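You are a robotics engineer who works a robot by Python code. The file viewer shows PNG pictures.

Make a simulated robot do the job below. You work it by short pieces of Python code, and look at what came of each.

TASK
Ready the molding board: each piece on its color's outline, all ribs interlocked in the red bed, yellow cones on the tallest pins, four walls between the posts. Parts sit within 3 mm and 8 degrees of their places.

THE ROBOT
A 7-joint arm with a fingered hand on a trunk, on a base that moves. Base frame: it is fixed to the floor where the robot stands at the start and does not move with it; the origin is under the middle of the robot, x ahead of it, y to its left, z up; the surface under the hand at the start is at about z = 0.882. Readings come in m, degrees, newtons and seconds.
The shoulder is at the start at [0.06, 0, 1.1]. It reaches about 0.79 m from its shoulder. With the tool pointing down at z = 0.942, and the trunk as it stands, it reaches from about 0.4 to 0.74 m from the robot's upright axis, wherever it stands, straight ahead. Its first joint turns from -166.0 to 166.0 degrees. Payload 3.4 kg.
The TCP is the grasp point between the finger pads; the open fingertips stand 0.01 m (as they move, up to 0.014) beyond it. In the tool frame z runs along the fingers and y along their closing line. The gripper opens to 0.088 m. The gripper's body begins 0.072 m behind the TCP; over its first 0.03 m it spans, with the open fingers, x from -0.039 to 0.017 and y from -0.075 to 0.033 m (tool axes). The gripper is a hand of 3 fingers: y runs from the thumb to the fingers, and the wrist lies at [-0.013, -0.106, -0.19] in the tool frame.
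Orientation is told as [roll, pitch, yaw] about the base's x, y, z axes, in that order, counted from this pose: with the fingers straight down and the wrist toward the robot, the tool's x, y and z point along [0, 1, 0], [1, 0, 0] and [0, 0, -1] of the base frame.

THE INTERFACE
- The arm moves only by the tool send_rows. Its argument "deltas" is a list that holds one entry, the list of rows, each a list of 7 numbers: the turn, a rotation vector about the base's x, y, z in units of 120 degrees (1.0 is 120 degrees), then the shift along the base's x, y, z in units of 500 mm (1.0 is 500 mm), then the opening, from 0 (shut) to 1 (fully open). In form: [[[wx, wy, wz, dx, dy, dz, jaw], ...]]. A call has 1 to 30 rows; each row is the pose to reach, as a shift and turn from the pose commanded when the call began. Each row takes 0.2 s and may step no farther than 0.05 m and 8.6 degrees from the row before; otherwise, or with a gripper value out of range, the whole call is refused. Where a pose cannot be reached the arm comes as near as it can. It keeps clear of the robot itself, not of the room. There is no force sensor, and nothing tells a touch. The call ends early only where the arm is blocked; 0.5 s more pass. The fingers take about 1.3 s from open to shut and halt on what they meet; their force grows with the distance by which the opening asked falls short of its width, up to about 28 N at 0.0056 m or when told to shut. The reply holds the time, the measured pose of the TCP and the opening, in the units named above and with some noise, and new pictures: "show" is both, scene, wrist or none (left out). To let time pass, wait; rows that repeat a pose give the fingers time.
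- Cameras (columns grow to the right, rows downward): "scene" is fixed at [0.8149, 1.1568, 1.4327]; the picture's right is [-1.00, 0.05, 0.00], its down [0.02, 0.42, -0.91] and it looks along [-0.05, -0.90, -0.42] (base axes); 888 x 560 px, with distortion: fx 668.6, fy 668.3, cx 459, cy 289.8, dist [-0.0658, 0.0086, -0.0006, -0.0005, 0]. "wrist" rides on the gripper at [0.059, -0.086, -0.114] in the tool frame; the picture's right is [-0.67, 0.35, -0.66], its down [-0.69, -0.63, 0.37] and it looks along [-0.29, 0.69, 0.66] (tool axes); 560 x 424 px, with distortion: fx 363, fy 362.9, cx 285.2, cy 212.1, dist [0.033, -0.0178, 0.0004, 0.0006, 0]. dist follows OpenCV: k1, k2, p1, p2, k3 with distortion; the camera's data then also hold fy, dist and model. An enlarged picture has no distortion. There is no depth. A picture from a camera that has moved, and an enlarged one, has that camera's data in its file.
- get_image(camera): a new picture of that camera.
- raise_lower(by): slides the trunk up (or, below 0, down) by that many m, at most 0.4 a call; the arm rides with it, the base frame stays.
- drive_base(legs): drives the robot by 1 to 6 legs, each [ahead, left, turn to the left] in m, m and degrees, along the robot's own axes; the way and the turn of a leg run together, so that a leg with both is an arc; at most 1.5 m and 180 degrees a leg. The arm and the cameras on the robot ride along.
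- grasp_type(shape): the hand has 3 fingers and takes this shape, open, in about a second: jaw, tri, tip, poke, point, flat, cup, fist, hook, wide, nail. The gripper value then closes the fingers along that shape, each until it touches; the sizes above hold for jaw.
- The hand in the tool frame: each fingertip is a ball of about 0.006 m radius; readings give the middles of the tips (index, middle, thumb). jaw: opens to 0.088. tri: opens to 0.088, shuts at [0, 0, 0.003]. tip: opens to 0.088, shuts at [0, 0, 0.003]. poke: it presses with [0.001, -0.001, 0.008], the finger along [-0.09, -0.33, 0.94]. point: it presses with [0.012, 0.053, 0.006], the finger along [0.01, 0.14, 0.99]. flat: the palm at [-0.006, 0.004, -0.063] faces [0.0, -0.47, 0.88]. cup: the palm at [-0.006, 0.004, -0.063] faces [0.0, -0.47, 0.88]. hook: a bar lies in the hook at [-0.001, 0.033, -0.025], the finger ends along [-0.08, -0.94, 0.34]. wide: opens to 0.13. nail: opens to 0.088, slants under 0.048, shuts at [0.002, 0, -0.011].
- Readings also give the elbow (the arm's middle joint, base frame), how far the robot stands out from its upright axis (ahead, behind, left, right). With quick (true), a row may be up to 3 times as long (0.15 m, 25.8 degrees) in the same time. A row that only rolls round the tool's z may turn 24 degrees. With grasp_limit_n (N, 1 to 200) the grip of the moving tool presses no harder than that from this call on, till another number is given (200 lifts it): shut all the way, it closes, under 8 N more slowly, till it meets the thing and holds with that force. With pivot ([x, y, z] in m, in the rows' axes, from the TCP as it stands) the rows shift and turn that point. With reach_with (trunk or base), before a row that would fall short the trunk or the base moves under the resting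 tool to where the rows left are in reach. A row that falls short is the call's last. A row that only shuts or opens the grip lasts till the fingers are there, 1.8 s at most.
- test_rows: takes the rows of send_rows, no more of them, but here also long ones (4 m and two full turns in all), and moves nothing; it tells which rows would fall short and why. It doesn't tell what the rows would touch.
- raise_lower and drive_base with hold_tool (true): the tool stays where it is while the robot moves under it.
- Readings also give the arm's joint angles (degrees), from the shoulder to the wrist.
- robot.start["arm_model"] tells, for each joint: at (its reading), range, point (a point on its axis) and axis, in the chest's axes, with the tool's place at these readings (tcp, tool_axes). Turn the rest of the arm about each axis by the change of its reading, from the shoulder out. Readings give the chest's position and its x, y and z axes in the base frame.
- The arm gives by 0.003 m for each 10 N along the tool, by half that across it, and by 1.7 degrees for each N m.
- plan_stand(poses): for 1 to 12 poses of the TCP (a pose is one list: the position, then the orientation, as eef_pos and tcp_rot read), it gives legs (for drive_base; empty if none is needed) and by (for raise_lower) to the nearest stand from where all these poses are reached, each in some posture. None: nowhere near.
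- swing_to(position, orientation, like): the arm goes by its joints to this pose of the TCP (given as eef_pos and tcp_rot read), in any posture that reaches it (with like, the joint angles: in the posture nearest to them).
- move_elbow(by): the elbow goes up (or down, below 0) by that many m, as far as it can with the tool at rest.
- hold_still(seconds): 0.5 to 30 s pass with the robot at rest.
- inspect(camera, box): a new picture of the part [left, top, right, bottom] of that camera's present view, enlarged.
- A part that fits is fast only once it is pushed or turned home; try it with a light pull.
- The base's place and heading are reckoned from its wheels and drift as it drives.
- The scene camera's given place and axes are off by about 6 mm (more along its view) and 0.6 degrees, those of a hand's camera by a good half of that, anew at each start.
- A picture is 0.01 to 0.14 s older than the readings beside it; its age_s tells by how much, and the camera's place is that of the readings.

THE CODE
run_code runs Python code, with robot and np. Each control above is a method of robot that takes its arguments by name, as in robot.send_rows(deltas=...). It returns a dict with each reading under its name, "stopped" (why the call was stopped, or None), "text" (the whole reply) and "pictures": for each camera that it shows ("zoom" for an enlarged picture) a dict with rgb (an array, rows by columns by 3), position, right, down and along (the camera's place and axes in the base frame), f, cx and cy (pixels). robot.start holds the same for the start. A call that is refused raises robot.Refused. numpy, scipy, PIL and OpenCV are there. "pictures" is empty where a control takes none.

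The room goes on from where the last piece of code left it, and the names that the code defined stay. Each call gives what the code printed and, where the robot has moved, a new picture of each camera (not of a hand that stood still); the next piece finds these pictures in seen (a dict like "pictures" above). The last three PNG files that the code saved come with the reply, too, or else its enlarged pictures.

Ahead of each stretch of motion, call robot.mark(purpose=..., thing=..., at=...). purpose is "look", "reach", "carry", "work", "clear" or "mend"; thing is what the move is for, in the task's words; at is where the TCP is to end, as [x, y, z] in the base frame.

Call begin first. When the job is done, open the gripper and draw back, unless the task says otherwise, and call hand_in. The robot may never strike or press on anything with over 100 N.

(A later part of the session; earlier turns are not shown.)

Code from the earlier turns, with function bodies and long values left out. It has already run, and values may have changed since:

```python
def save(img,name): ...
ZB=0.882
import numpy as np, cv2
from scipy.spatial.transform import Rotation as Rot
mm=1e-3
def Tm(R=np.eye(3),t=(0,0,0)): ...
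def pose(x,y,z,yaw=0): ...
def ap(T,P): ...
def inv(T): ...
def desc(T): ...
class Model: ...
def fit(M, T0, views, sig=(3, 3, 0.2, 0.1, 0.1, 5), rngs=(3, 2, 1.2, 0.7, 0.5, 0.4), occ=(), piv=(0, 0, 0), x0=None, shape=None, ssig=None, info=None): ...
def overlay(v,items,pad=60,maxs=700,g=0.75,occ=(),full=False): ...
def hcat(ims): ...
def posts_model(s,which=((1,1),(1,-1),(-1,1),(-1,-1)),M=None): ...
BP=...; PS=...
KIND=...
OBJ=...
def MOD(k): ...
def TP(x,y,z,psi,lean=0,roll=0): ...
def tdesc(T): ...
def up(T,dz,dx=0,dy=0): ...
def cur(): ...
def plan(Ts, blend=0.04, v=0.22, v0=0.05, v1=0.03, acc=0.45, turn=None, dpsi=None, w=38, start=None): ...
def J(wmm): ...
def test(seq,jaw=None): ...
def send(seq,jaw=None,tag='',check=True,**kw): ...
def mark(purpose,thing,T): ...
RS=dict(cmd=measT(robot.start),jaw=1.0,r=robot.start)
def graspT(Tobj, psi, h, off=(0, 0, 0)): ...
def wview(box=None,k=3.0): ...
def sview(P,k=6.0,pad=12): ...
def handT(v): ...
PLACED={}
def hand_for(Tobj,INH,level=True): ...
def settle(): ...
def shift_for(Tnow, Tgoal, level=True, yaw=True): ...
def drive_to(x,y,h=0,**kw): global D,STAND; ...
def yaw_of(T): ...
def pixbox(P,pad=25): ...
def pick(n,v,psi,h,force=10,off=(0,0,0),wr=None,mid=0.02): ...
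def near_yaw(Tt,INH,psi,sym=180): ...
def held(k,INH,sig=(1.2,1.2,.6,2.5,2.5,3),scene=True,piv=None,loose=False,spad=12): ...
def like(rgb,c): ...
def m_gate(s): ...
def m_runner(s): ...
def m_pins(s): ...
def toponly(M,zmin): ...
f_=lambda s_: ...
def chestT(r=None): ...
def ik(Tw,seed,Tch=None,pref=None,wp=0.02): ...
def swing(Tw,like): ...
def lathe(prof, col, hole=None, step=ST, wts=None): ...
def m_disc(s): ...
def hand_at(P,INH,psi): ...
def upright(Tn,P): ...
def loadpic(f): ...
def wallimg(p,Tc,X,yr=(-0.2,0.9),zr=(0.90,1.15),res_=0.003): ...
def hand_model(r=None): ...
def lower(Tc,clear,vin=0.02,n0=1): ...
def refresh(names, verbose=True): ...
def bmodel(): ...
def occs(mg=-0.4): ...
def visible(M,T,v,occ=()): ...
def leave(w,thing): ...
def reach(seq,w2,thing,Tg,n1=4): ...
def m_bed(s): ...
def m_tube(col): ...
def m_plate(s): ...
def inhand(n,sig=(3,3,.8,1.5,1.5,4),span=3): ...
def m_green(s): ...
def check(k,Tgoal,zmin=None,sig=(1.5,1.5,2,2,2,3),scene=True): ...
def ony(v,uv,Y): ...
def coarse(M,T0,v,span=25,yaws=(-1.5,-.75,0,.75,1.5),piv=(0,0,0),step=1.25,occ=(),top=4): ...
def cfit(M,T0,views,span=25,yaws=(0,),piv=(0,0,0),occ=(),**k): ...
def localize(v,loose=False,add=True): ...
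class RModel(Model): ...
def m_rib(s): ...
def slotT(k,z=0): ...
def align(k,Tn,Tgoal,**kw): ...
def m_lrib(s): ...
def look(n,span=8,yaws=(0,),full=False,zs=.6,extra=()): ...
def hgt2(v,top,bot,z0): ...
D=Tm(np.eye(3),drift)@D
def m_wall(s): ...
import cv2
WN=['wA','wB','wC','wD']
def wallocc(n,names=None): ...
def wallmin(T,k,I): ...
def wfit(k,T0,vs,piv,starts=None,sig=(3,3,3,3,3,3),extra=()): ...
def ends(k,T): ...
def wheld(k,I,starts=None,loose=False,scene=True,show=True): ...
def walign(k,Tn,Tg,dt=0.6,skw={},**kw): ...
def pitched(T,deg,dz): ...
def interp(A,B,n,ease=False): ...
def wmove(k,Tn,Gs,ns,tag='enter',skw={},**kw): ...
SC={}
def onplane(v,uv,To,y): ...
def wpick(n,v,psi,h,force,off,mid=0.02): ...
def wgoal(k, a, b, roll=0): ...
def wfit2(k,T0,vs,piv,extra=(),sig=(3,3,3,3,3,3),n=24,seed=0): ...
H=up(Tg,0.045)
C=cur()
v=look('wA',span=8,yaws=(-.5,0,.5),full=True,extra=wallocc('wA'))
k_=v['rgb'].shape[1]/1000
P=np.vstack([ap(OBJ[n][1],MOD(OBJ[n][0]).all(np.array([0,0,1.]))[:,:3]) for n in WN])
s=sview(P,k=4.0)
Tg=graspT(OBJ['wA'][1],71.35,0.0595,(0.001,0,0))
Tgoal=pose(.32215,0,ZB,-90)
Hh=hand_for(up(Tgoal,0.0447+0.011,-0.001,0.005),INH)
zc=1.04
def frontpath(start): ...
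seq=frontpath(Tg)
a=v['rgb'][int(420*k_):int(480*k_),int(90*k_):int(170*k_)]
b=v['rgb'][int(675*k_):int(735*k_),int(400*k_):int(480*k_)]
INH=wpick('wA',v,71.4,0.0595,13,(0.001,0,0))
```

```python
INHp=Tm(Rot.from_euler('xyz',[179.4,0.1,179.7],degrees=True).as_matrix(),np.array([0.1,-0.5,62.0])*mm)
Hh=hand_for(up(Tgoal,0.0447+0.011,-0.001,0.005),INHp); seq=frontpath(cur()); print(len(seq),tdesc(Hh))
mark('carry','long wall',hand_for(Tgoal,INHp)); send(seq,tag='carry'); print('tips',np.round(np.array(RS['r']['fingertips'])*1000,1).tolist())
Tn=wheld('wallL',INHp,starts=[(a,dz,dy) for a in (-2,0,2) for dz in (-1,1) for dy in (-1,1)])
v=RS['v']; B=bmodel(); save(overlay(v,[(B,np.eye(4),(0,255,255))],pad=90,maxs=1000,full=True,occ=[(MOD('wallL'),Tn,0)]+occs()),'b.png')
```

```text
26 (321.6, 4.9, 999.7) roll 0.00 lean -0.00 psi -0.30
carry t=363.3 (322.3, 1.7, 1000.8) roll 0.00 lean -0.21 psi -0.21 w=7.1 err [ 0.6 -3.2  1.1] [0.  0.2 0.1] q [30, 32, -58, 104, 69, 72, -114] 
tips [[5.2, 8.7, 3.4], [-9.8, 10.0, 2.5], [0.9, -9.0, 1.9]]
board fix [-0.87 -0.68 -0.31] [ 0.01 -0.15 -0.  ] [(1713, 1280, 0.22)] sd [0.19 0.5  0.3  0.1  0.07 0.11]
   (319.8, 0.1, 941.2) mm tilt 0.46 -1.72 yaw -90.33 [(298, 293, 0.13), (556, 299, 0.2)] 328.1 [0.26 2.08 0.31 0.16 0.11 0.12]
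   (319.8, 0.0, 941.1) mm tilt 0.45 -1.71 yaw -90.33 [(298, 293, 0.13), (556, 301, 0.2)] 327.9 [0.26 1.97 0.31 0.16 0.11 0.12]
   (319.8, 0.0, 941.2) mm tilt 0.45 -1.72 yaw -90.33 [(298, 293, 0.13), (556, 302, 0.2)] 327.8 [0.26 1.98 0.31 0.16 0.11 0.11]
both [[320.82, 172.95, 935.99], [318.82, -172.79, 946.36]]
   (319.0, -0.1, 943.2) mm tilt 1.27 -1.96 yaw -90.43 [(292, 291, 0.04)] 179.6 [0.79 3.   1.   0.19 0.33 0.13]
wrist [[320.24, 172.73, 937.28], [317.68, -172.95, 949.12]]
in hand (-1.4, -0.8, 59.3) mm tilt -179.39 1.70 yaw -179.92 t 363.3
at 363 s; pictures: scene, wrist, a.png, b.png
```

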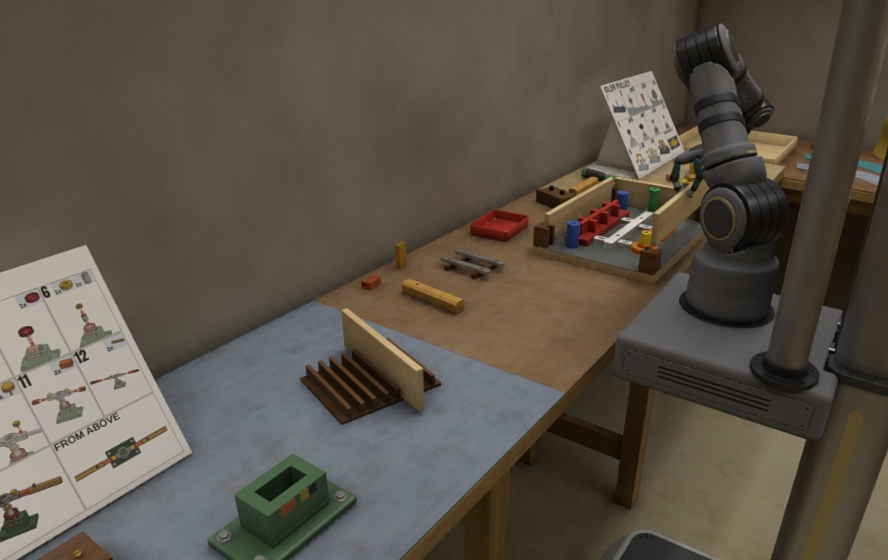

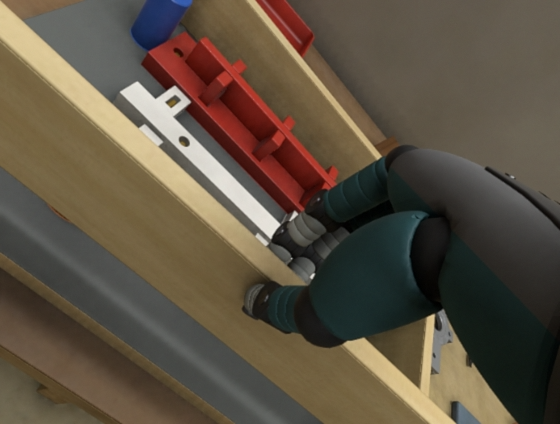

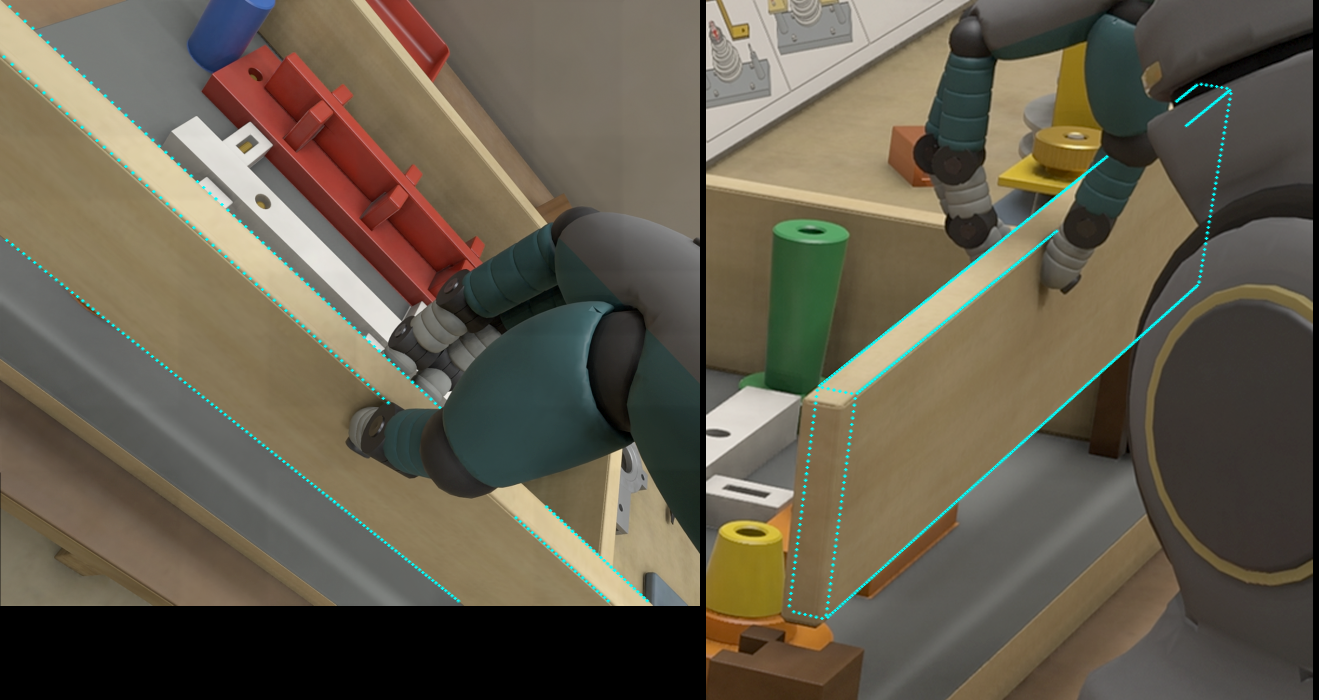

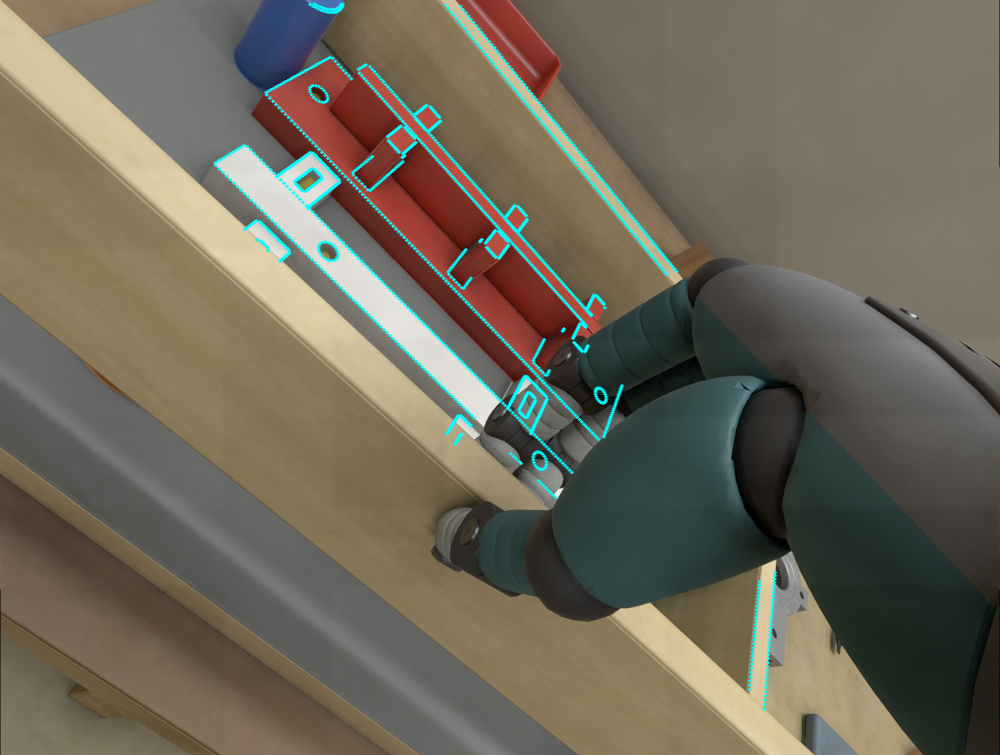

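```python
v=RS['v']; s=RS['s']; piv=np.array([0,0,0.06])
def armocc():
    # a rough body for the shoulder and upper arm, which hide the wall's far end from the scene camera
    M=Model(); el=ap(D,np.array(RS['r']['elbow'])); sh=np.array([.119,.378,1.1])
    M.solids.append(('c',sh,el,0.062)); M.solids.append(('c',sh,sh-[0,0,.15],0.075)); return (M,np.eye(4),0)
s['occ']=[(hand_model(),handT(v),2*mm),armocc()]
outs=[]
M=MOD('wallL'); oc=occs()+[(BP,np.eye(4),0)]
for dx in (-12,-9,-6,-3,0):
  for dz in (-2,0,2):
    o=fit(M,Tn@pose(dx*mm,0,dz*mm,0),[v,s],sig=(3,3,3,3,3,3),piv=piv,rngs=(2,1.5,1,.7,.5,.4),occ=oc); outs.append(o)
outs.sort(key=lambda o:-o['score'])
for o in outs[:6]: print(desc(o['T']),o['stats'],round(o['score'],1),np.round(o['sd'],2))
T1=outs[0]['T']; print(ends('wallL',T1),desc(inv(handT(v))@T1))
T2=wfit2('wallL',T1,[s],piv,n=10); print(ends('wallL',T2))
save(overlay(s,[(M,T1,(0,255,255))],pad=70,maxs=1000,occ=s['occ']),'a.png'); save(overlay(v,[(M,T1,(0,255,255))],pad=70,maxs=1000),'b.png')
```

```text
(319.8, 10.7, 940.9) mm tilt 0.49 -1.68 yaw -90.30 [(297, 293, 0.12), (546, 338, 0.21)] 345.8 [0.25 1.07 0.29 0.12 0.11 0.09]
(319.8, 10.8, 941.0) mm tilt 0.51 -1.69 yaw -90.31 [(297, 292, 0.12), (546, 333, 0.21)] 345.6 [0.25 1.07 0.29 0.12 0.11 0.09]
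(319.8, 10.9, 941.0) mm tilt 0.53 -1.70 yaw -90.31 [(296, 294, 0.12), (547, 332, 0.21)] 344.1 [0.25 1.06 0.29 0.12 0.11 0.08]
(319.9, 9.7, 940.9) mm tilt 0.44 -1.73 yaw -90.34 [(298, 291, 0.13), (546, 344, 0.21)] 343.4 [0.26 1.12 0.29 0.13 0.11 0.1 ]
(319.9, 9.8, 940.9) mm tilt 0.47 -1.74 yaw -90.34 [(298, 293, 0.13), (546, 340, 0.21)] 343.2 [0.25 1.11 0.29 0.13 0.11 0.09]
(319.9, 9.6, 940.8) mm tilt 0.42 -1.73 yaw -90.34 [(298, 292, 0.13), (546, 345, 0.21)] 342.8 [0.26 1.12 0.29 0.13 0.11 0.1 ]
[[320.76, 183.59, 935.84], [318.94, -162.15, 946.0]] (9.3, -0.8, 59.5) mm tilt -179.36 1.66 yaw -179.95
   (319.7, 4.0, 941.1) mm tilt 0.38 -2.45 yaw -90.95 [(549, 355, 0.2)] 193.3 [1.08 2.65 1.21 0.35 0.17 0.28]
   (319.7, 4.5, 941.2) mm tilt 0.40 -2.41 yaw -90.91 [(549, 355, 0.2)] 192.0 [0.96 2.65 1.06 0.26 0.16 0.21]
   (319.8, 6.6, 941.1) mm tilt 0.42 -2.14 yaw -90.69 [(549, 350, 0.2)] 191.5 [0.9  2.7  0.97 0.16 0.16 0.13]
[[322.6, 176.74, 933.73], [316.9, -168.8, 948.54]]
at 363 s; pictures: a.png, b.png
```

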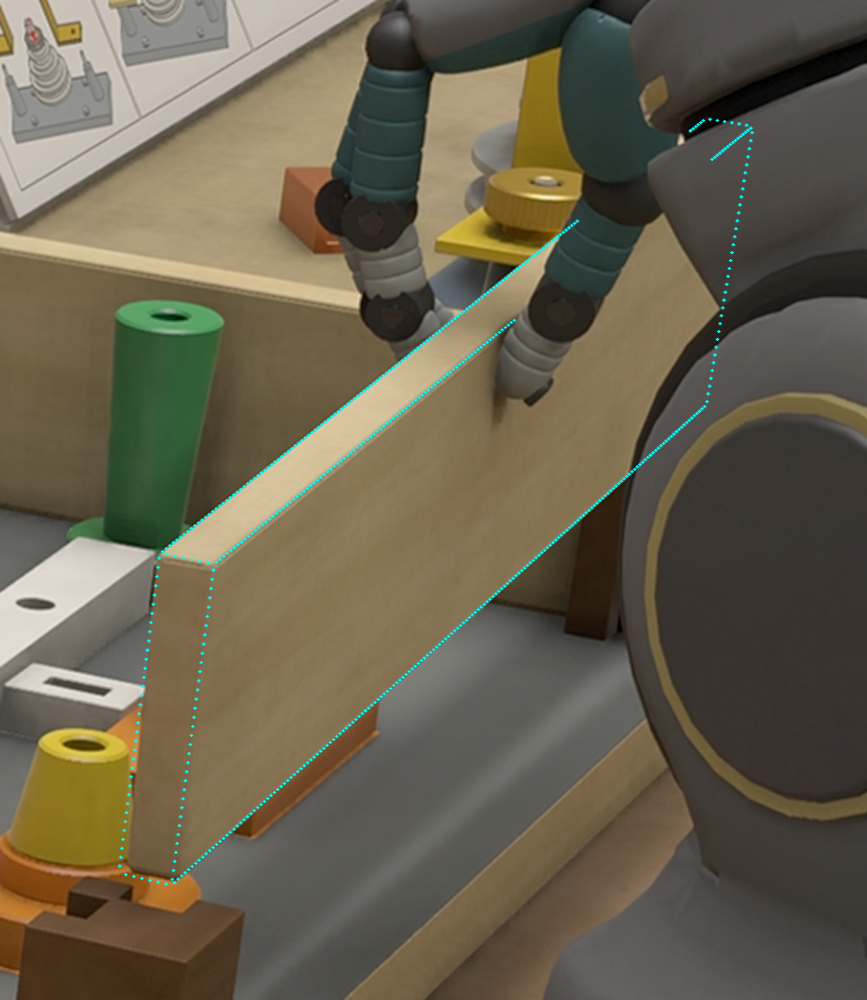

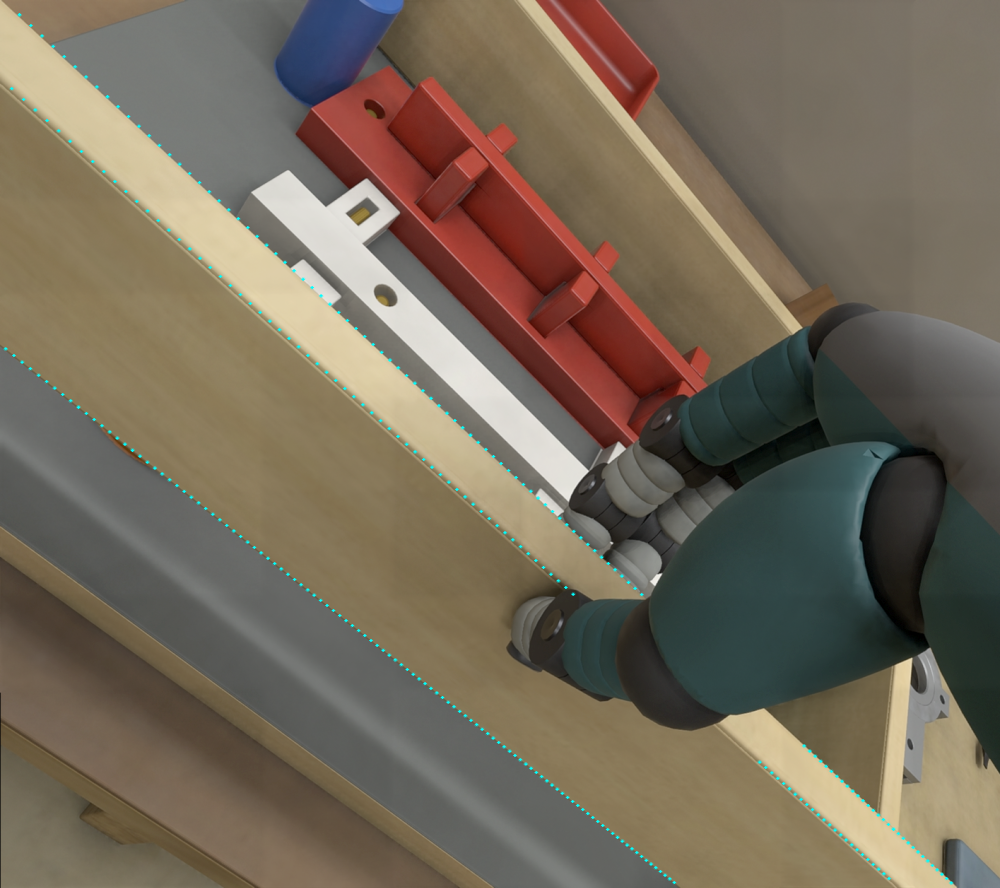

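```python
def trunc(M,xmax):
    A=np.vstack(M.E); M.E=[A[A[:,0]<xmax]]; M._a=None; return M
def wsearch(k,T0,vs,piv,xmax=1,n=40,sd=(1.5,1,1,1,1.2,.5),sig=(3,3,3,3,3,3),seed=0,show=4):
    M=trunc(MOD(k),xmax); oc=occs()+[(BP,np.eye(4),0)]; rg=np.random.default_rng(seed); outs=[]; best=T0; piv=np.array(piv)
    for i in range(n):
        if i==int(n*.7): best=max(outs,key=lambda o:o['score'])['T']
        d=rg.normal(size=6)*sd*(0 if i==0 else 1 if i<int(n*.7) else .35)
        Ts=best@Tm(np.eye(3),piv)@Tm(Rot.from_euler('xyz',d[3:],degrees=True).as_matrix(),d[:3]*mm)@Tm(np.eye(3),-piv)
        outs.append(fit(M,Ts,vs,sig=sig,piv=piv,rngs=(3,2,1.5,1,.7,.5,.4),occ=oc))
    outs.sort(key=lambda o:-o['score'])
    for o in outs[:show]: print('  ',desc(o['T']),o['stats'],round(o['score'],1),np.round(o['sd'],2))
    return outs[0]['T']
Tp=handT(v)@INHp; Tp=Tp@Tm(np.eye(3),piv)@Tm(Rot.from_euler('y',-2.2,degrees=True).as_matrix(),np.zeros(3))@Tm(np.eye(3),-piv); print(desc(Tp))
T1=wsearch('wallL',Tp,[v,s],piv,xmax=0.07); print(ends('wallL',T1),desc(inv(handT(v))@T1))
T2=wsearch('wallL',Tp,[s],piv,xmax=0.07,n=20); print(ends('wallL',T2),desc(inv(handT(v))@T2))
save(hcat([overlay(s,[(M,T1,(0,255,255))],pad=70,maxs=900),overlay(v,[(M,T1,(0,255,255))],pad=70,maxs=900)]),'a.png')
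```

```text
(320.1, -0.8, 938.5) mm tilt -0.75 -2.32 yaw -89.92
   (319.7, -0.8, 941.4) mm tilt 0.57 -1.70 yaw -90.32 [(245, 242, 0.11), (418, 257, 0.21)] 289.9 [0.29 2.24 0.36 0.2  0.12 0.15]
   (319.8, -1.0, 941.4) mm tilt 0.55 -1.69 yaw -90.31 [(245, 243, 0.11), (417, 258, 0.2)] 289.9 [0.29 2.08 0.36 0.2  0.12 0.15]
   (319.7, -1.8, 941.5) mm tilt 0.57 -1.71 yaw -90.32 [(247, 246, 0.12), (417, 261, 0.2)] 289.8 [0.29 2.77 0.37 0.21 0.12 0.15]
   (319.8, -1.9, 941.3) mm tilt 0.52 -1.68 yaw -90.30 [(248, 247, 0.12), (417, 269, 0.19)] 289.2 [0.29 2.69 0.36 0.21 0.12 0.15]
[[320.67, 172.08, 936.29], [318.77, -173.66, 946.54]] (-2.2, -0.9, 59.0) mm tilt -179.28 1.68 yaw -179.93
   (321.9, -4.1, 938.4) mm tilt -0.01 -2.51 yaw -90.98 [(419, 351, 0.19)] 186.2 [1.3  2.68 1.48 0.49 0.18 0.41]
   (322.1, -3.2, 938.2) mm tilt -0.02 -2.36 yaw -90.85 [(418, 347, 0.19)] 185.9 [1.29 2.59 1.47 0.48 0.18 0.38]
   (322.0, -3.0, 938.3) mm tilt 0.00 -2.37 yaw -90.86 [(419, 346, 0.19)] 185.9 [1.29 2.58 1.47 0.47 0.18 0.39]
   (322.0, -3.5, 938.3) mm tilt -0.01 -2.43 yaw -90.91 [(419, 348, 0.19)] 185.8 [1.3  2.63 1.48 0.5  0.18 0.39]
[[324.88, 168.69, 930.84], [318.97, -176.83, 945.98]] (-5.5, 1.3, 62.0) mm tilt -179.86 2.48 yaw -179.27
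at 363 s; pictures: a.png
```

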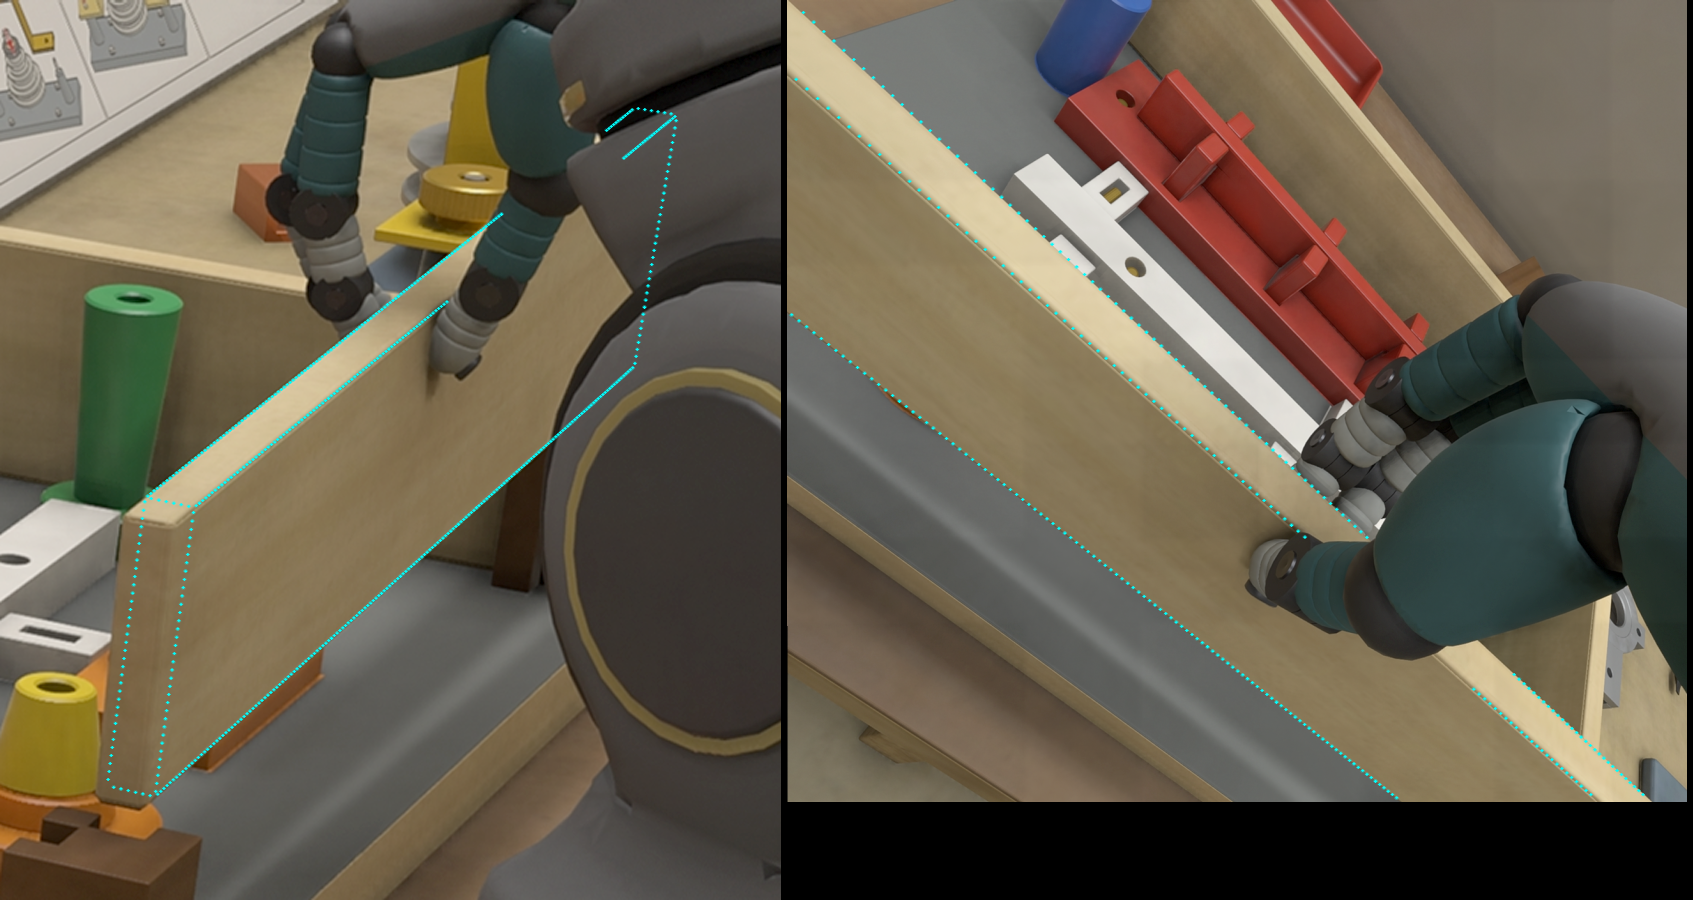

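```python
def wmodel(k,xmax=1,nocrease=True):
    M=MOD(k); A=np.vstack(M.E); keep=A[:,0]<xmax
    if nocrease: keep&=~((A[:,2]>0.06)&(A[:,1]<0)&(np.abs(A[:,3])>.9))
    M.E=[A[keep]]; M._a=None; return M
def wsearch(k,T0,vs,piv,xmax=1,n=40,sd=(1.5,1,1,1,1.2,.5),sig=(3,3,3,3,3,3),seed=0,show=4,nocrease=True):
    M=wmodel(k,xmax,nocrease); oc=occs()+[(BP,np.eye(4),0)]; rg=np.random.default_rng(seed); outs=[]; best=T0; piv=np.array(piv)
    for i in range(n):
        if i==int(n*.7): best=max(outs,key=lambda o:o['score'])['T']
        d=rg.normal(size=6)*sd*(0 if i==0 else 1 if i<int(n*.7) else .35)
        Ts=best@Tm(np.eye(3),piv)@Tm(Rot.from_euler('xyz',d[3:],degrees=True).as_matrix(),d[:3]*mm)@Tm(np.eye(3),-piv)
        outs.append(fit(M,Ts,vs,sig=sig,piv=piv,rngs=(3,2,1.5,1,.7,.5,.4),occ=oc))
    outs.sort(key=lambda o:-o['score'])
    for o in outs[:show]: print('  ',desc(o['T']),o['stats'],round(o['score'],1),np.round(o['sd'],2))
    return outs[0]['T']
T0=wgoal('wallL',(323,174,932.5),(320.5,-171.7,944.5),roll=0)
T1=wsearch('wallL',T0,[v,s],piv,xmax=0.07,sd=(2,1,1,.7,.5,.3)); print(ends('wallL',T1),desc(inv(handT(v))@T1))
q=sview(np.array([[.31,.17,.915],[.335,.18,1.01]]),k=8,pad=8)
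save(hcat([overlay(s,[(M,T1,(0,255,255))],pad=70,maxs=900),cv2.resize(np.clip(q['rgb'].astype(float)*1.3,0,255).astype(np.uint8),None,fx=1.7,fy=1.7,interpolation=cv2.INTER_CUBIC)]),'a.png'); save(overlay(v,[(M,T1,(0,255,255))],pad=70,maxs=1200),'b.png')
```

```text
(319.8, 10.1, 941.1) mm tilt 0.57 -1.73 yaw -90.34 [(163, 163, 0.11), (332, 236, 0.21)] 280.9 [0.28 1.37 0.33 0.19 0.12 0.14]
   (319.8, 10.1, 941.1) mm tilt 0.57 -1.73 yaw -90.35 [(163, 163, 0.11), (332, 237, 0.21)] 280.9 [0.28 1.37 0.33 0.19 0.12 0.14]
   (319.8, 10.4, 941.1) mm tilt 0.57 -1.72 yaw -90.34 [(163, 163, 0.11), (332, 235, 0.21)] 280.7 [0.28 1.37 0.33 0.19 0.12 0.14]
   (319.8, 10.2, 941.1) mm tilt 0.57 -1.72 yaw -90.34 [(163, 163, 0.11), (332, 235, 0.21)] 280.6 [0.28 1.36 0.33 0.19 0.12 0.14]
[[320.84, 183.0, 935.82], [318.76, -162.73, 946.28]] (8.7, -0.9, 59.4) mm tilt -179.29 1.71 yaw -179.90
at 363 s; pictures: b.png
```

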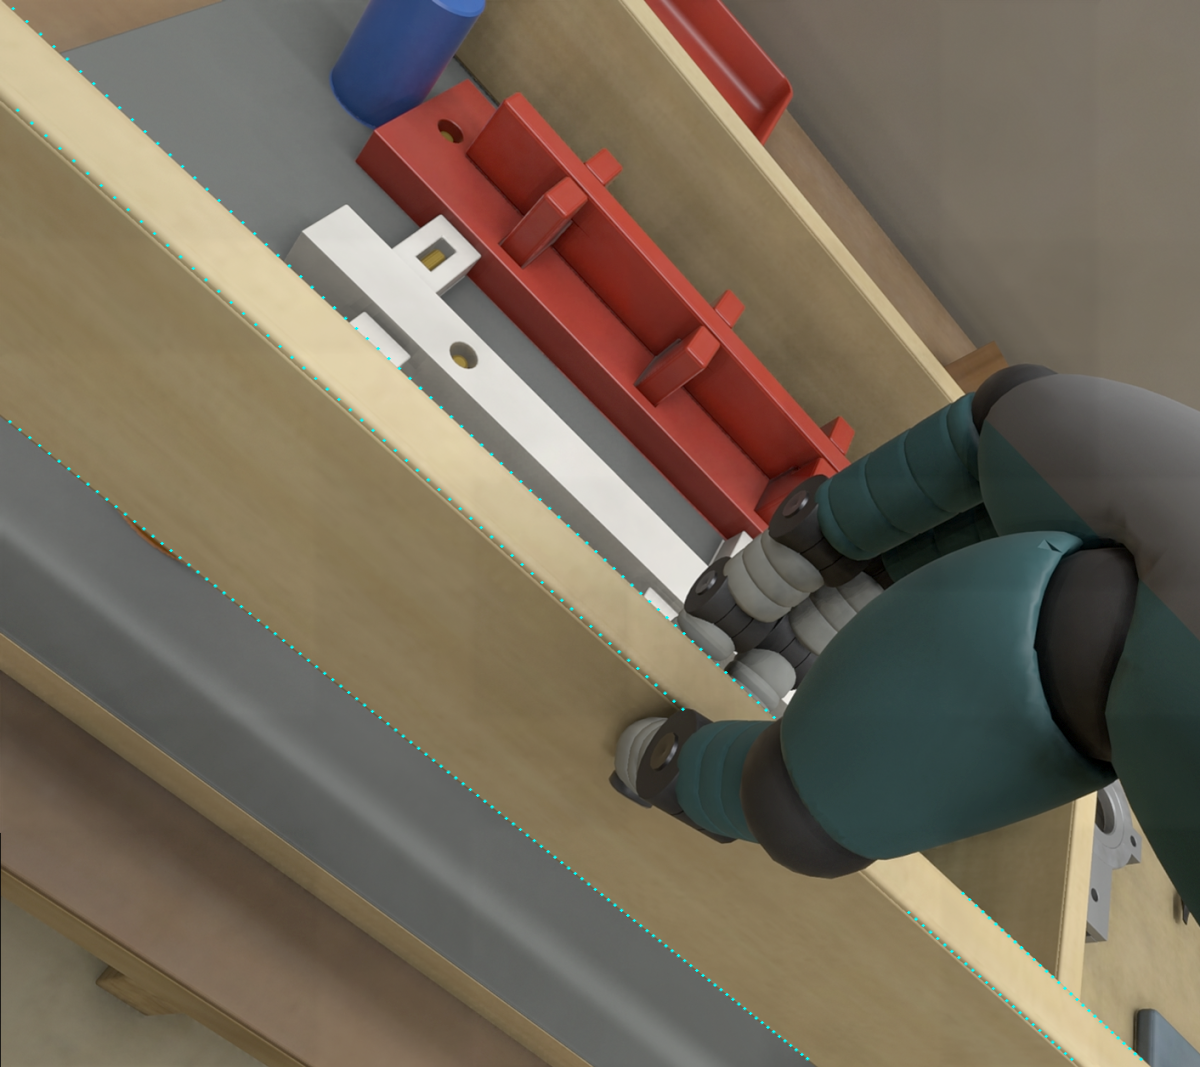

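```python
def wprior(k,v,s,Iprior,xmax=1,sig=(.6,.6,.3,2,3,1.5),n=16,sd=(0,0,0,1,.8,.4),which='wsb',nocrease=False):
    # the grip point of the wall stays where it was in the hand; only its angles are free
    M=wmodel(k,xmax,nocrease); oc=occs()+[(BP,np.eye(4),0)]; T0=handT(v)@Iprior; piv=ap(inv(Iprior),np.array([0,0,0.003])); res={}
    for key,vs in (('w',[v]),('s',[s]),('b',[v,s])):
        if key not in which: continue
        rg=np.random.default_rng(1); outs=[]
        for i in range(n):
            d=rg.normal(size=6)*sd*(i>0); outs.append(fit(M,T0,vs,sig=sig,piv=piv,x0=np.r_[d[:3]*mm,np.radians(d[3:])],rngs=(3,2,1.5,1,.7,.5,.4),occ=oc))
        o=max(outs,key=lambda o:o['score']); res[key]=o['T']
        print(key,desc(o['T']),o['stats'],np.round(o['sd'],2),ends(k,o['T']),'|',desc(inv(handT(v))@o['T']))
    return res
def inh_rot(I,rx=0,ry=0,rz=0):
    p=np.array([0,0,0.003]); return Tm(np.eye(3),p)@Tm(Rot.from_euler('xyz',[rx,ry,rz],degrees=True).as_matrix(),np.zeros(3))@Tm(np.eye(3),-p)@I
Ip=inh_rot(Tm(INHp[:3,:3],np.array([0.1,-0.5,62.2])*mm),0.8,-2.2,0); print(desc(Ip),desc(handT(v)@Ip))
Ip2=inh_rot(Tm(INHp[:3,:3],np.array([0.1,-0.5,62.2])*mm),0.8,2.2,0); print(desc(Ip2),desc(handT(v)@Ip2))
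Ip=Ip if ap(handT(v)@Ip,np.array([-.17,0,0]))[2]<ap(handT(v)@Ip2,np.array([-.17,0,0]))[2] else Ip2
res=wprior('wallL',v,s,Ip,xmax=0.07)
save(hcat([overlay(s,[(M,res['s'],(0,255,255)),(M,res['w'],(255,0,255))],pad=70,maxs=1000),overlay(v,[(M,res['s'],(0,255,255)),(M,res['w'],(255,0,255))],pad=70,maxs=900)]),'a.png')
```

```text
(-2.2, -1.3, 62.1) mm tilt 178.59 2.30 yaw 179.70 (319.3, -0.7, 938.3) mm tilt -1.56 -2.32 yaw -89.94
(2.4, -1.3, 62.1) mm tilt 178.61 -2.10 yaw 179.70 (319.3, 3.8, 938.3) mm tilt -1.54 2.08 yaw -89.96
w (321.0, -0.3, 938.4) mm tilt -0.43 -1.92 yaw -90.40 [(246, 238, 0.04)] [0.23 0.6  0.28 0.27 0.14 0.17] [[322.24, 172.55, 932.6], [319.8, -173.14, 944.2]] | (-1.7, 0.4, 62.0) mm tilt 179.72 1.90 yaw -179.84
s (321.8, -0.5, 938.5) mm tilt 0.08 -2.14 yaw -90.68 [(420, 343, 0.19)] [0.24 0.59 0.27 0.14 0.1  0.11] [[323.9, 172.27, 932.02], [319.77, -173.36, 944.94]] | (-2.0, 1.2, 62.0) mm tilt -179.77 2.12 yaw -179.56
b (321.0, 0.0, 938.6) mm tilt -0.56 -1.66 yaw -90.29 [(246, 192, 0.14), (420, 265, 0.28)] [0.2  0.56 0.24 0.14 0.11 0.11] [[321.85, 172.88, 933.57], [320.1, -172.87, 943.57]] | (-1.4, 0.4, 61.9) mm tilt 179.59 1.64 yaw -179.96
at 363 s; pictures: a.png
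```

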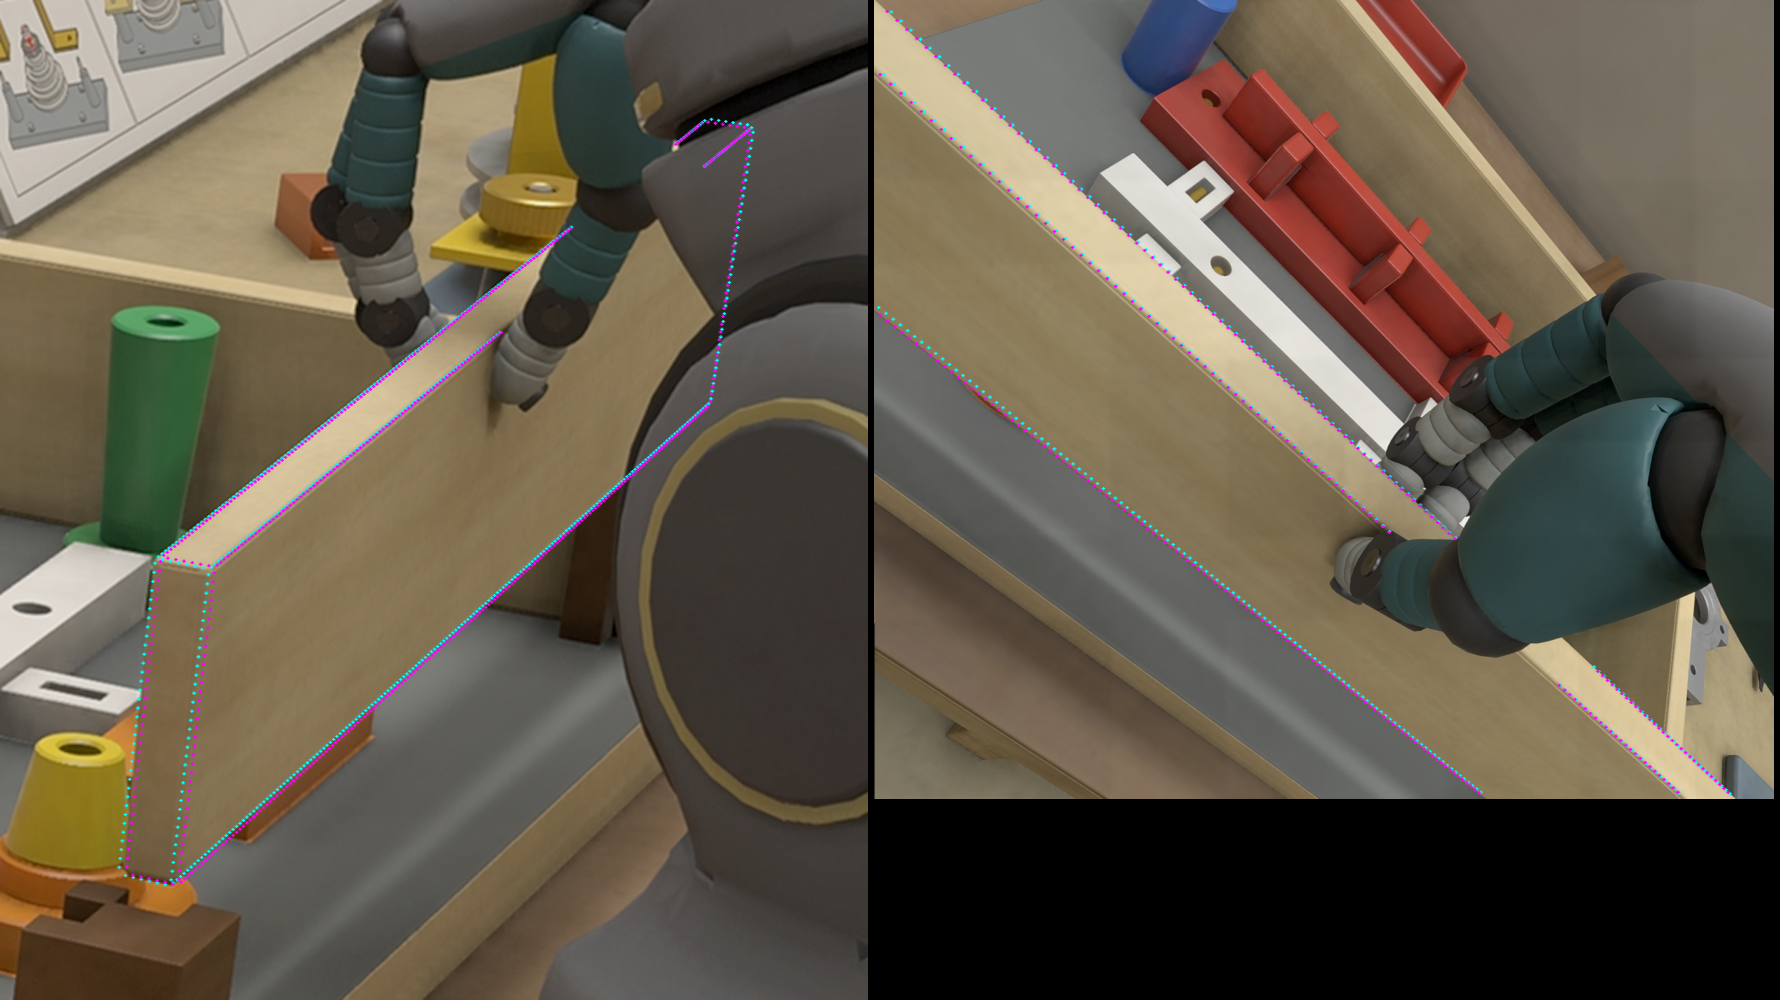

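```python
q=sview(np.array([[.305,.2,.885],[.34,.165,1.01],[.305,.165,1.01],[.34,.2,.885]]),k=8,pad=6); q['occ']=[]
PM=posts_model(PS)
A=np.vstack(PM.E); PM.E=[A[(A[:,0]<.4)&(A[:,1]>0)]]; PM._a=None
o=fit(PM,np.eye(4),[q],sig=(2,.01,2,.001,.001,.001),piv=(.32,.18,.92),rngs=(1.5,1,.7,.5,.4),occ=[(M,res['w'],0)]); print('post in scene',np.round(o['x'][:3]/mm,2),o['stats'])
def proj_(v,P):
    c=ap(inv(v['T']),P); return np.c_[v['f']*c[:,0]/c[:,2]+v['cx'],v['f']*c[:,1]/c[:,2]+v['cy']]
im=cv2.resize(np.clip(q['rgb'].astype(float)*1.25,0,255).astype(np.uint8),None,fx=2,fy=2,interpolation=cv2.INTER_CUBIC); im0=im.copy()
L,t,Hh_,_=KIND['wallL'][1]
for T,c in ((res['s'],(0,255,255)),(res['w'],(255,0,255))):
    for y in (-t/2+.0003,t/2-.0003):
        for p in proj_(q,ap(T,np.array([[-L/2+.0003,y,z] for z in np.linspace(0,Hh_,12)]))): cv2.circle(im,tuple(int(round(a*2+.5)) for a in p),1,c,-1)
A=np.vstack(PM.E)
for p in proj_(q,A[A[:,2]>.92][:,:3]): cv2.circle(im,tuple(int(round(a*2+.5)) for a in p),1,(0,255,0),-1)
save(hcat([im0,im]),'a.png')
```

```text
post in scene [ 0.01  0.   -0.09] [(199, 188, 0.11)]
at 363 s; pictures: none, as the robot has not moved
```

```python
save(hcat([im0,im]),'c.png'); print(im.shape)
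```

```text
(1274, 1776, 3)
at 363 s; pictures: none, as the robot has not moved
```

```python
pp=proj_(q,ap(res['w'],np.array([[-L/2,0,0],[-L/2,0,Hh_]])))*2; print(pp,q['rgb'].shape)
x0=int(pp[:,0].min()-200); x1=int(pp[:,0].max()+200); y0=int(max(pp[:,1].min()-100,0)); y1=int(pp[:,1].max()+220)
save(hcat([im0[y0:y1,max(x0,0):x1],im[y0:y1,max(x0,0):x1]]),'a.png')
```

```text
[[892.7813 732.7641]
 [950.9657 217.0237]] (637, 888, 3)
at 363 s; pictures: a.png
```

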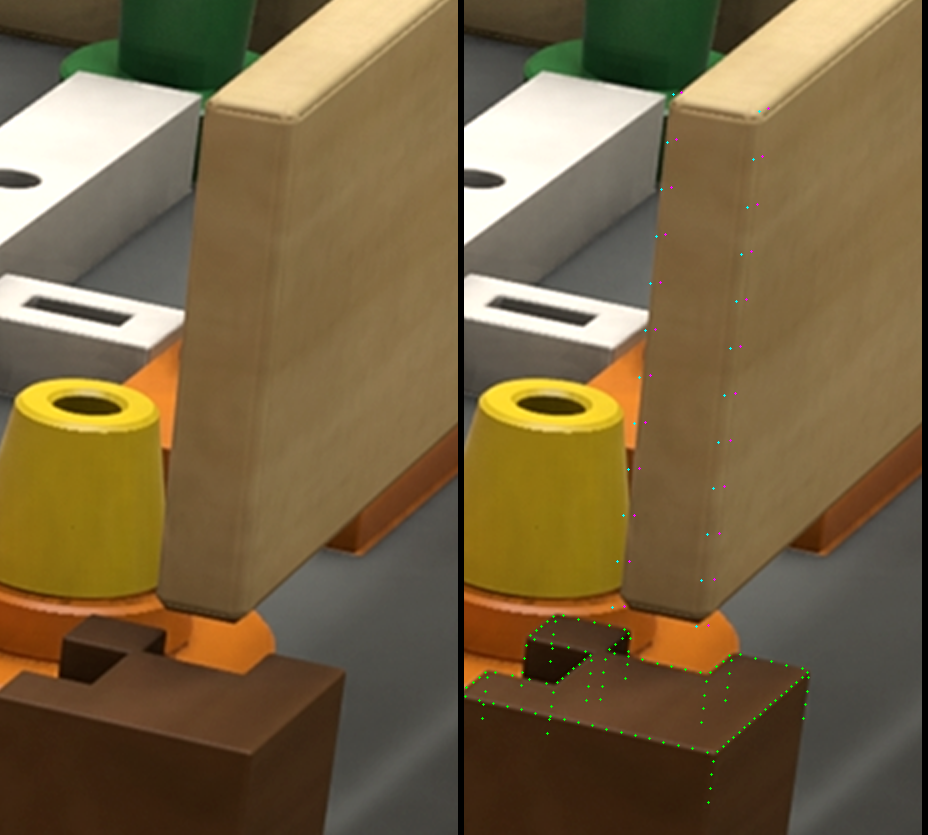

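```python
def wloc(k,I):
    M=MOD(k); settle(); v=wview(); H=handT(v); B=bmodel(); hm=hand_model(); v['occ']=[(hm,H,1.5*mm),(M,H@I,1.5*mm)]+occs()
    o=cfit(B,np.eye(4),[v],span=5,sig=(2,2,1.5,.25,.25,.3),piv=H[:3,3]); v['T']=inv(o['T'])@v['T']; v['occ']=[(hm,handT(v),1*mm)]
    print('board fix',np.round(-o['x'][:3]/mm,2),np.round(-np.degrees(o['x'][3:]),2),o['stats'],'sd',np.round(o['sd'],2))
    s=sview(ap(handT(v)@I,M.all(np.array([0,0,1.]))[:,:3]),pad=14); s['occ']=[(hm,handT(v),2*mm)]; RS['v']=v; RS['s']=s; return v,s
def endpic(k,Ts,sx=-1):
    L,t,Hh_,_=KIND[k][1]; c=ap(Ts[0],np.array([[sx*L/2,0,-.02],[sx*L/2,0,Hh_+.005]])); q=sview(c,k=8,pad=14)
    im=cv2.resize(np.clip(q['rgb'].astype(float)*1.25,0,255).astype(np.uint8),None,fx=2,fy=2,interpolation=cv2.INTER_CUBIC); im0=im.copy()
    for T,col in zip(Ts,((255,0,255),(0,255,255))):
        for y in (-t/2+.0003,t/2-.0003):
            for p in proj_(q,ap(T,np.array([[sx*(L/2-.0003),y,z] for z in np.linspace(0,Hh_,12)]))): cv2.circle(im,tuple(int(round(a*2+.5)) for a in p),1,col,-1)
    pp=proj_(q,c)*2; x0=max(int(pp[:,0].min()-180),0); x1=int(pp[:,0].max()+180); y0=max(int(pp[:,1].min()-40),0); y1=int(pp[:,1].max()+60)
    return hcat([im0[y0:y1,x0:x1],im[y0:y1,x0:x1]])
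def wmove2(k,Tn,Gs,ns,tag,xmax=0.07):
    I=inv(handT(RS['v']))@Tn; A=cur(); seq=[]
    for G,n in zip(Gs,ns):
        B=shift_for(Tn,G,level=False); seq+=interp(A,B,n); A=B
    send(seq,tag=tag); print('tips',np.round(np.array(RS['r']['fingertips'])*1000,1).tolist())
    v,s=wloc(k,I); res=wprior(k,v,s,I,xmax=xmax,which='ws',n=12); RS['pic']=endpic(k,[res['w'],res['s']]); return res
Tn=wgoal('wallL',(322.7,172.5,932.4),(319.8,-173.2,944.4),roll=-0.25)
G=wgoal('wallL',(322.15,172.0,928.7),(322.15,-173.85,934.0))
res=wmove2('wallL',Tn,[G],[3],'align')
```

```text
align t=364.3 (322.5, 0.3, 993.8) roll 1.00 lean -0.31 psi 0.19 w=7.1 err [ 0.3 -2.8  1. ] [-0.1  0.6  0. ] q [32, 34, -56, 102, 70, 73, -114] 
tips [[4.8, 9.4, 4.3], [-9.8, 10.0, 2.5], [0.9, -9.0, 1.9]]
board fix [-0.68 -0.7  -0.65] [ 0.02 -0.08 -0.  ] [(1614, 1238, 0.21)] sd [0.19 0.46 0.27 0.09 0.07 0.11]
w (322.5, 0.1, 930.8) mm tilt -0.51 -0.94 yaw -90.03 [(246, 238, 0.04)] [0.23 0.6  0.28 0.27 0.15 0.17] [[322.54, 173.07, 927.94], [322.36, -172.78, 933.59]] | (-1.7, 0.4, 62.0) mm tilt 179.71 1.91 yaw -179.74
s (323.4, -0.0, 930.9) mm tilt -0.02 -1.04 yaw -90.20 [(420, 337, 0.2)] [0.25 0.59 0.27 0.14 0.1  0.11] [[323.97, 172.9, 927.72], [322.76, -172.94, 934.01]] | (-1.9, 1.3, 61.9) mm tilt -179.80 2.02 yaw -179.56
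at 364 s; pictures: scene, wrist, 1864_zoom.png, 1865_zoom.png, 1866_zoom.png
```

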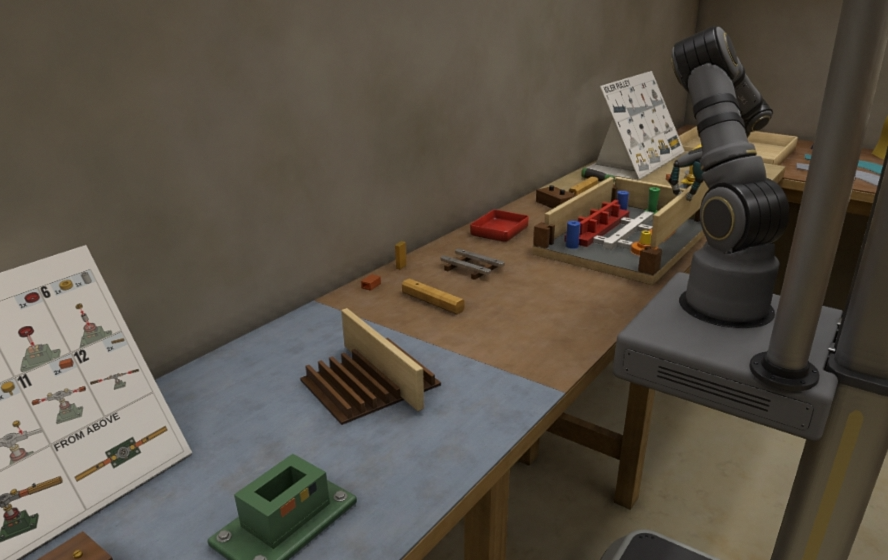

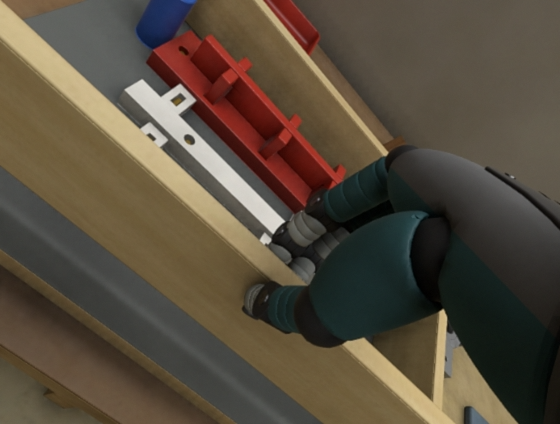

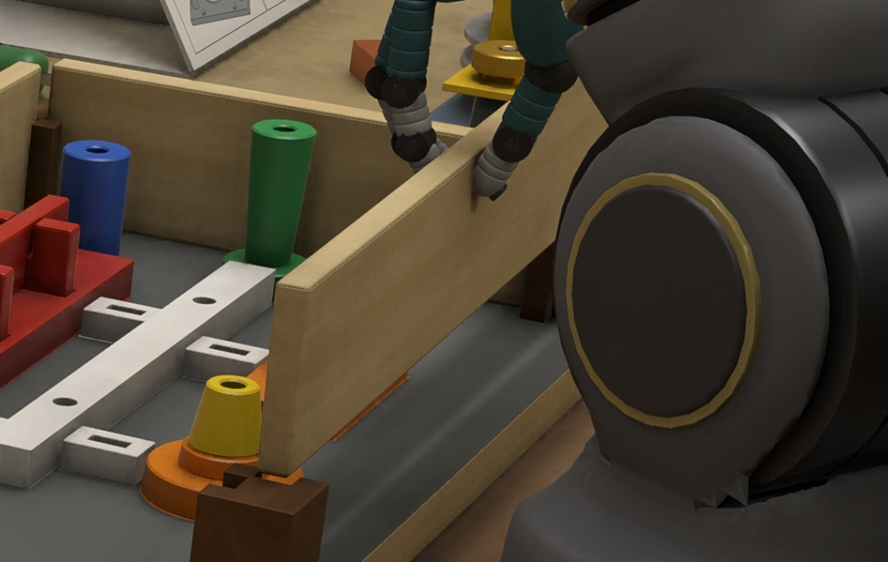

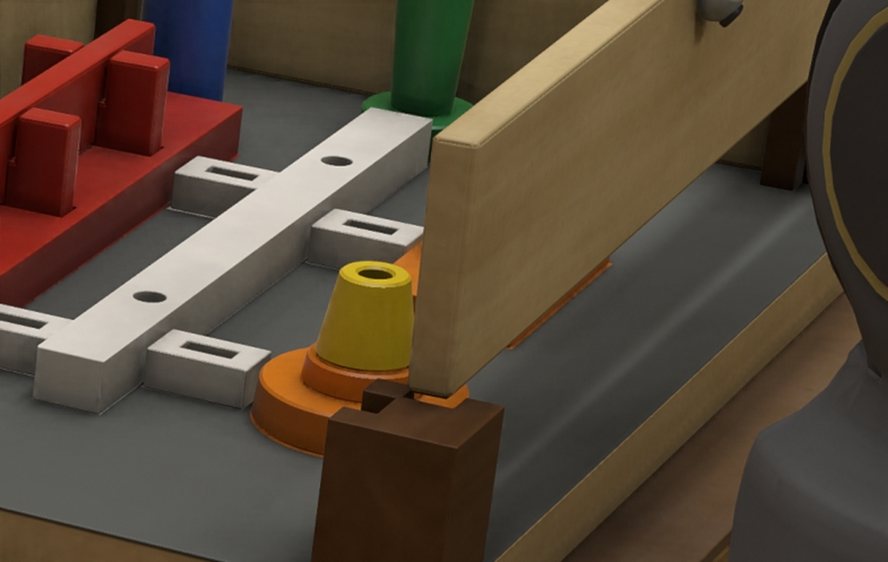

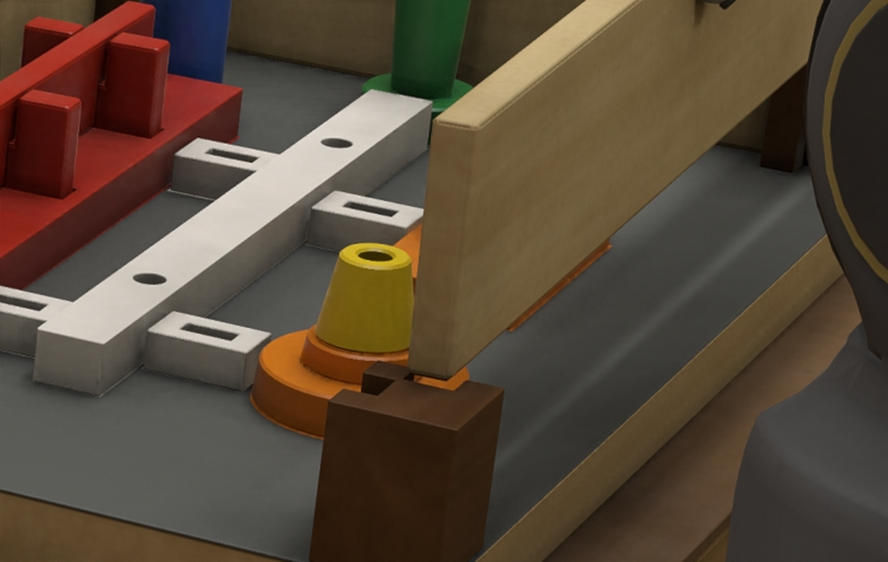

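```python
save(RS['pic'],'a.png')
```

```text
at 364 s; pictures: a.png
```

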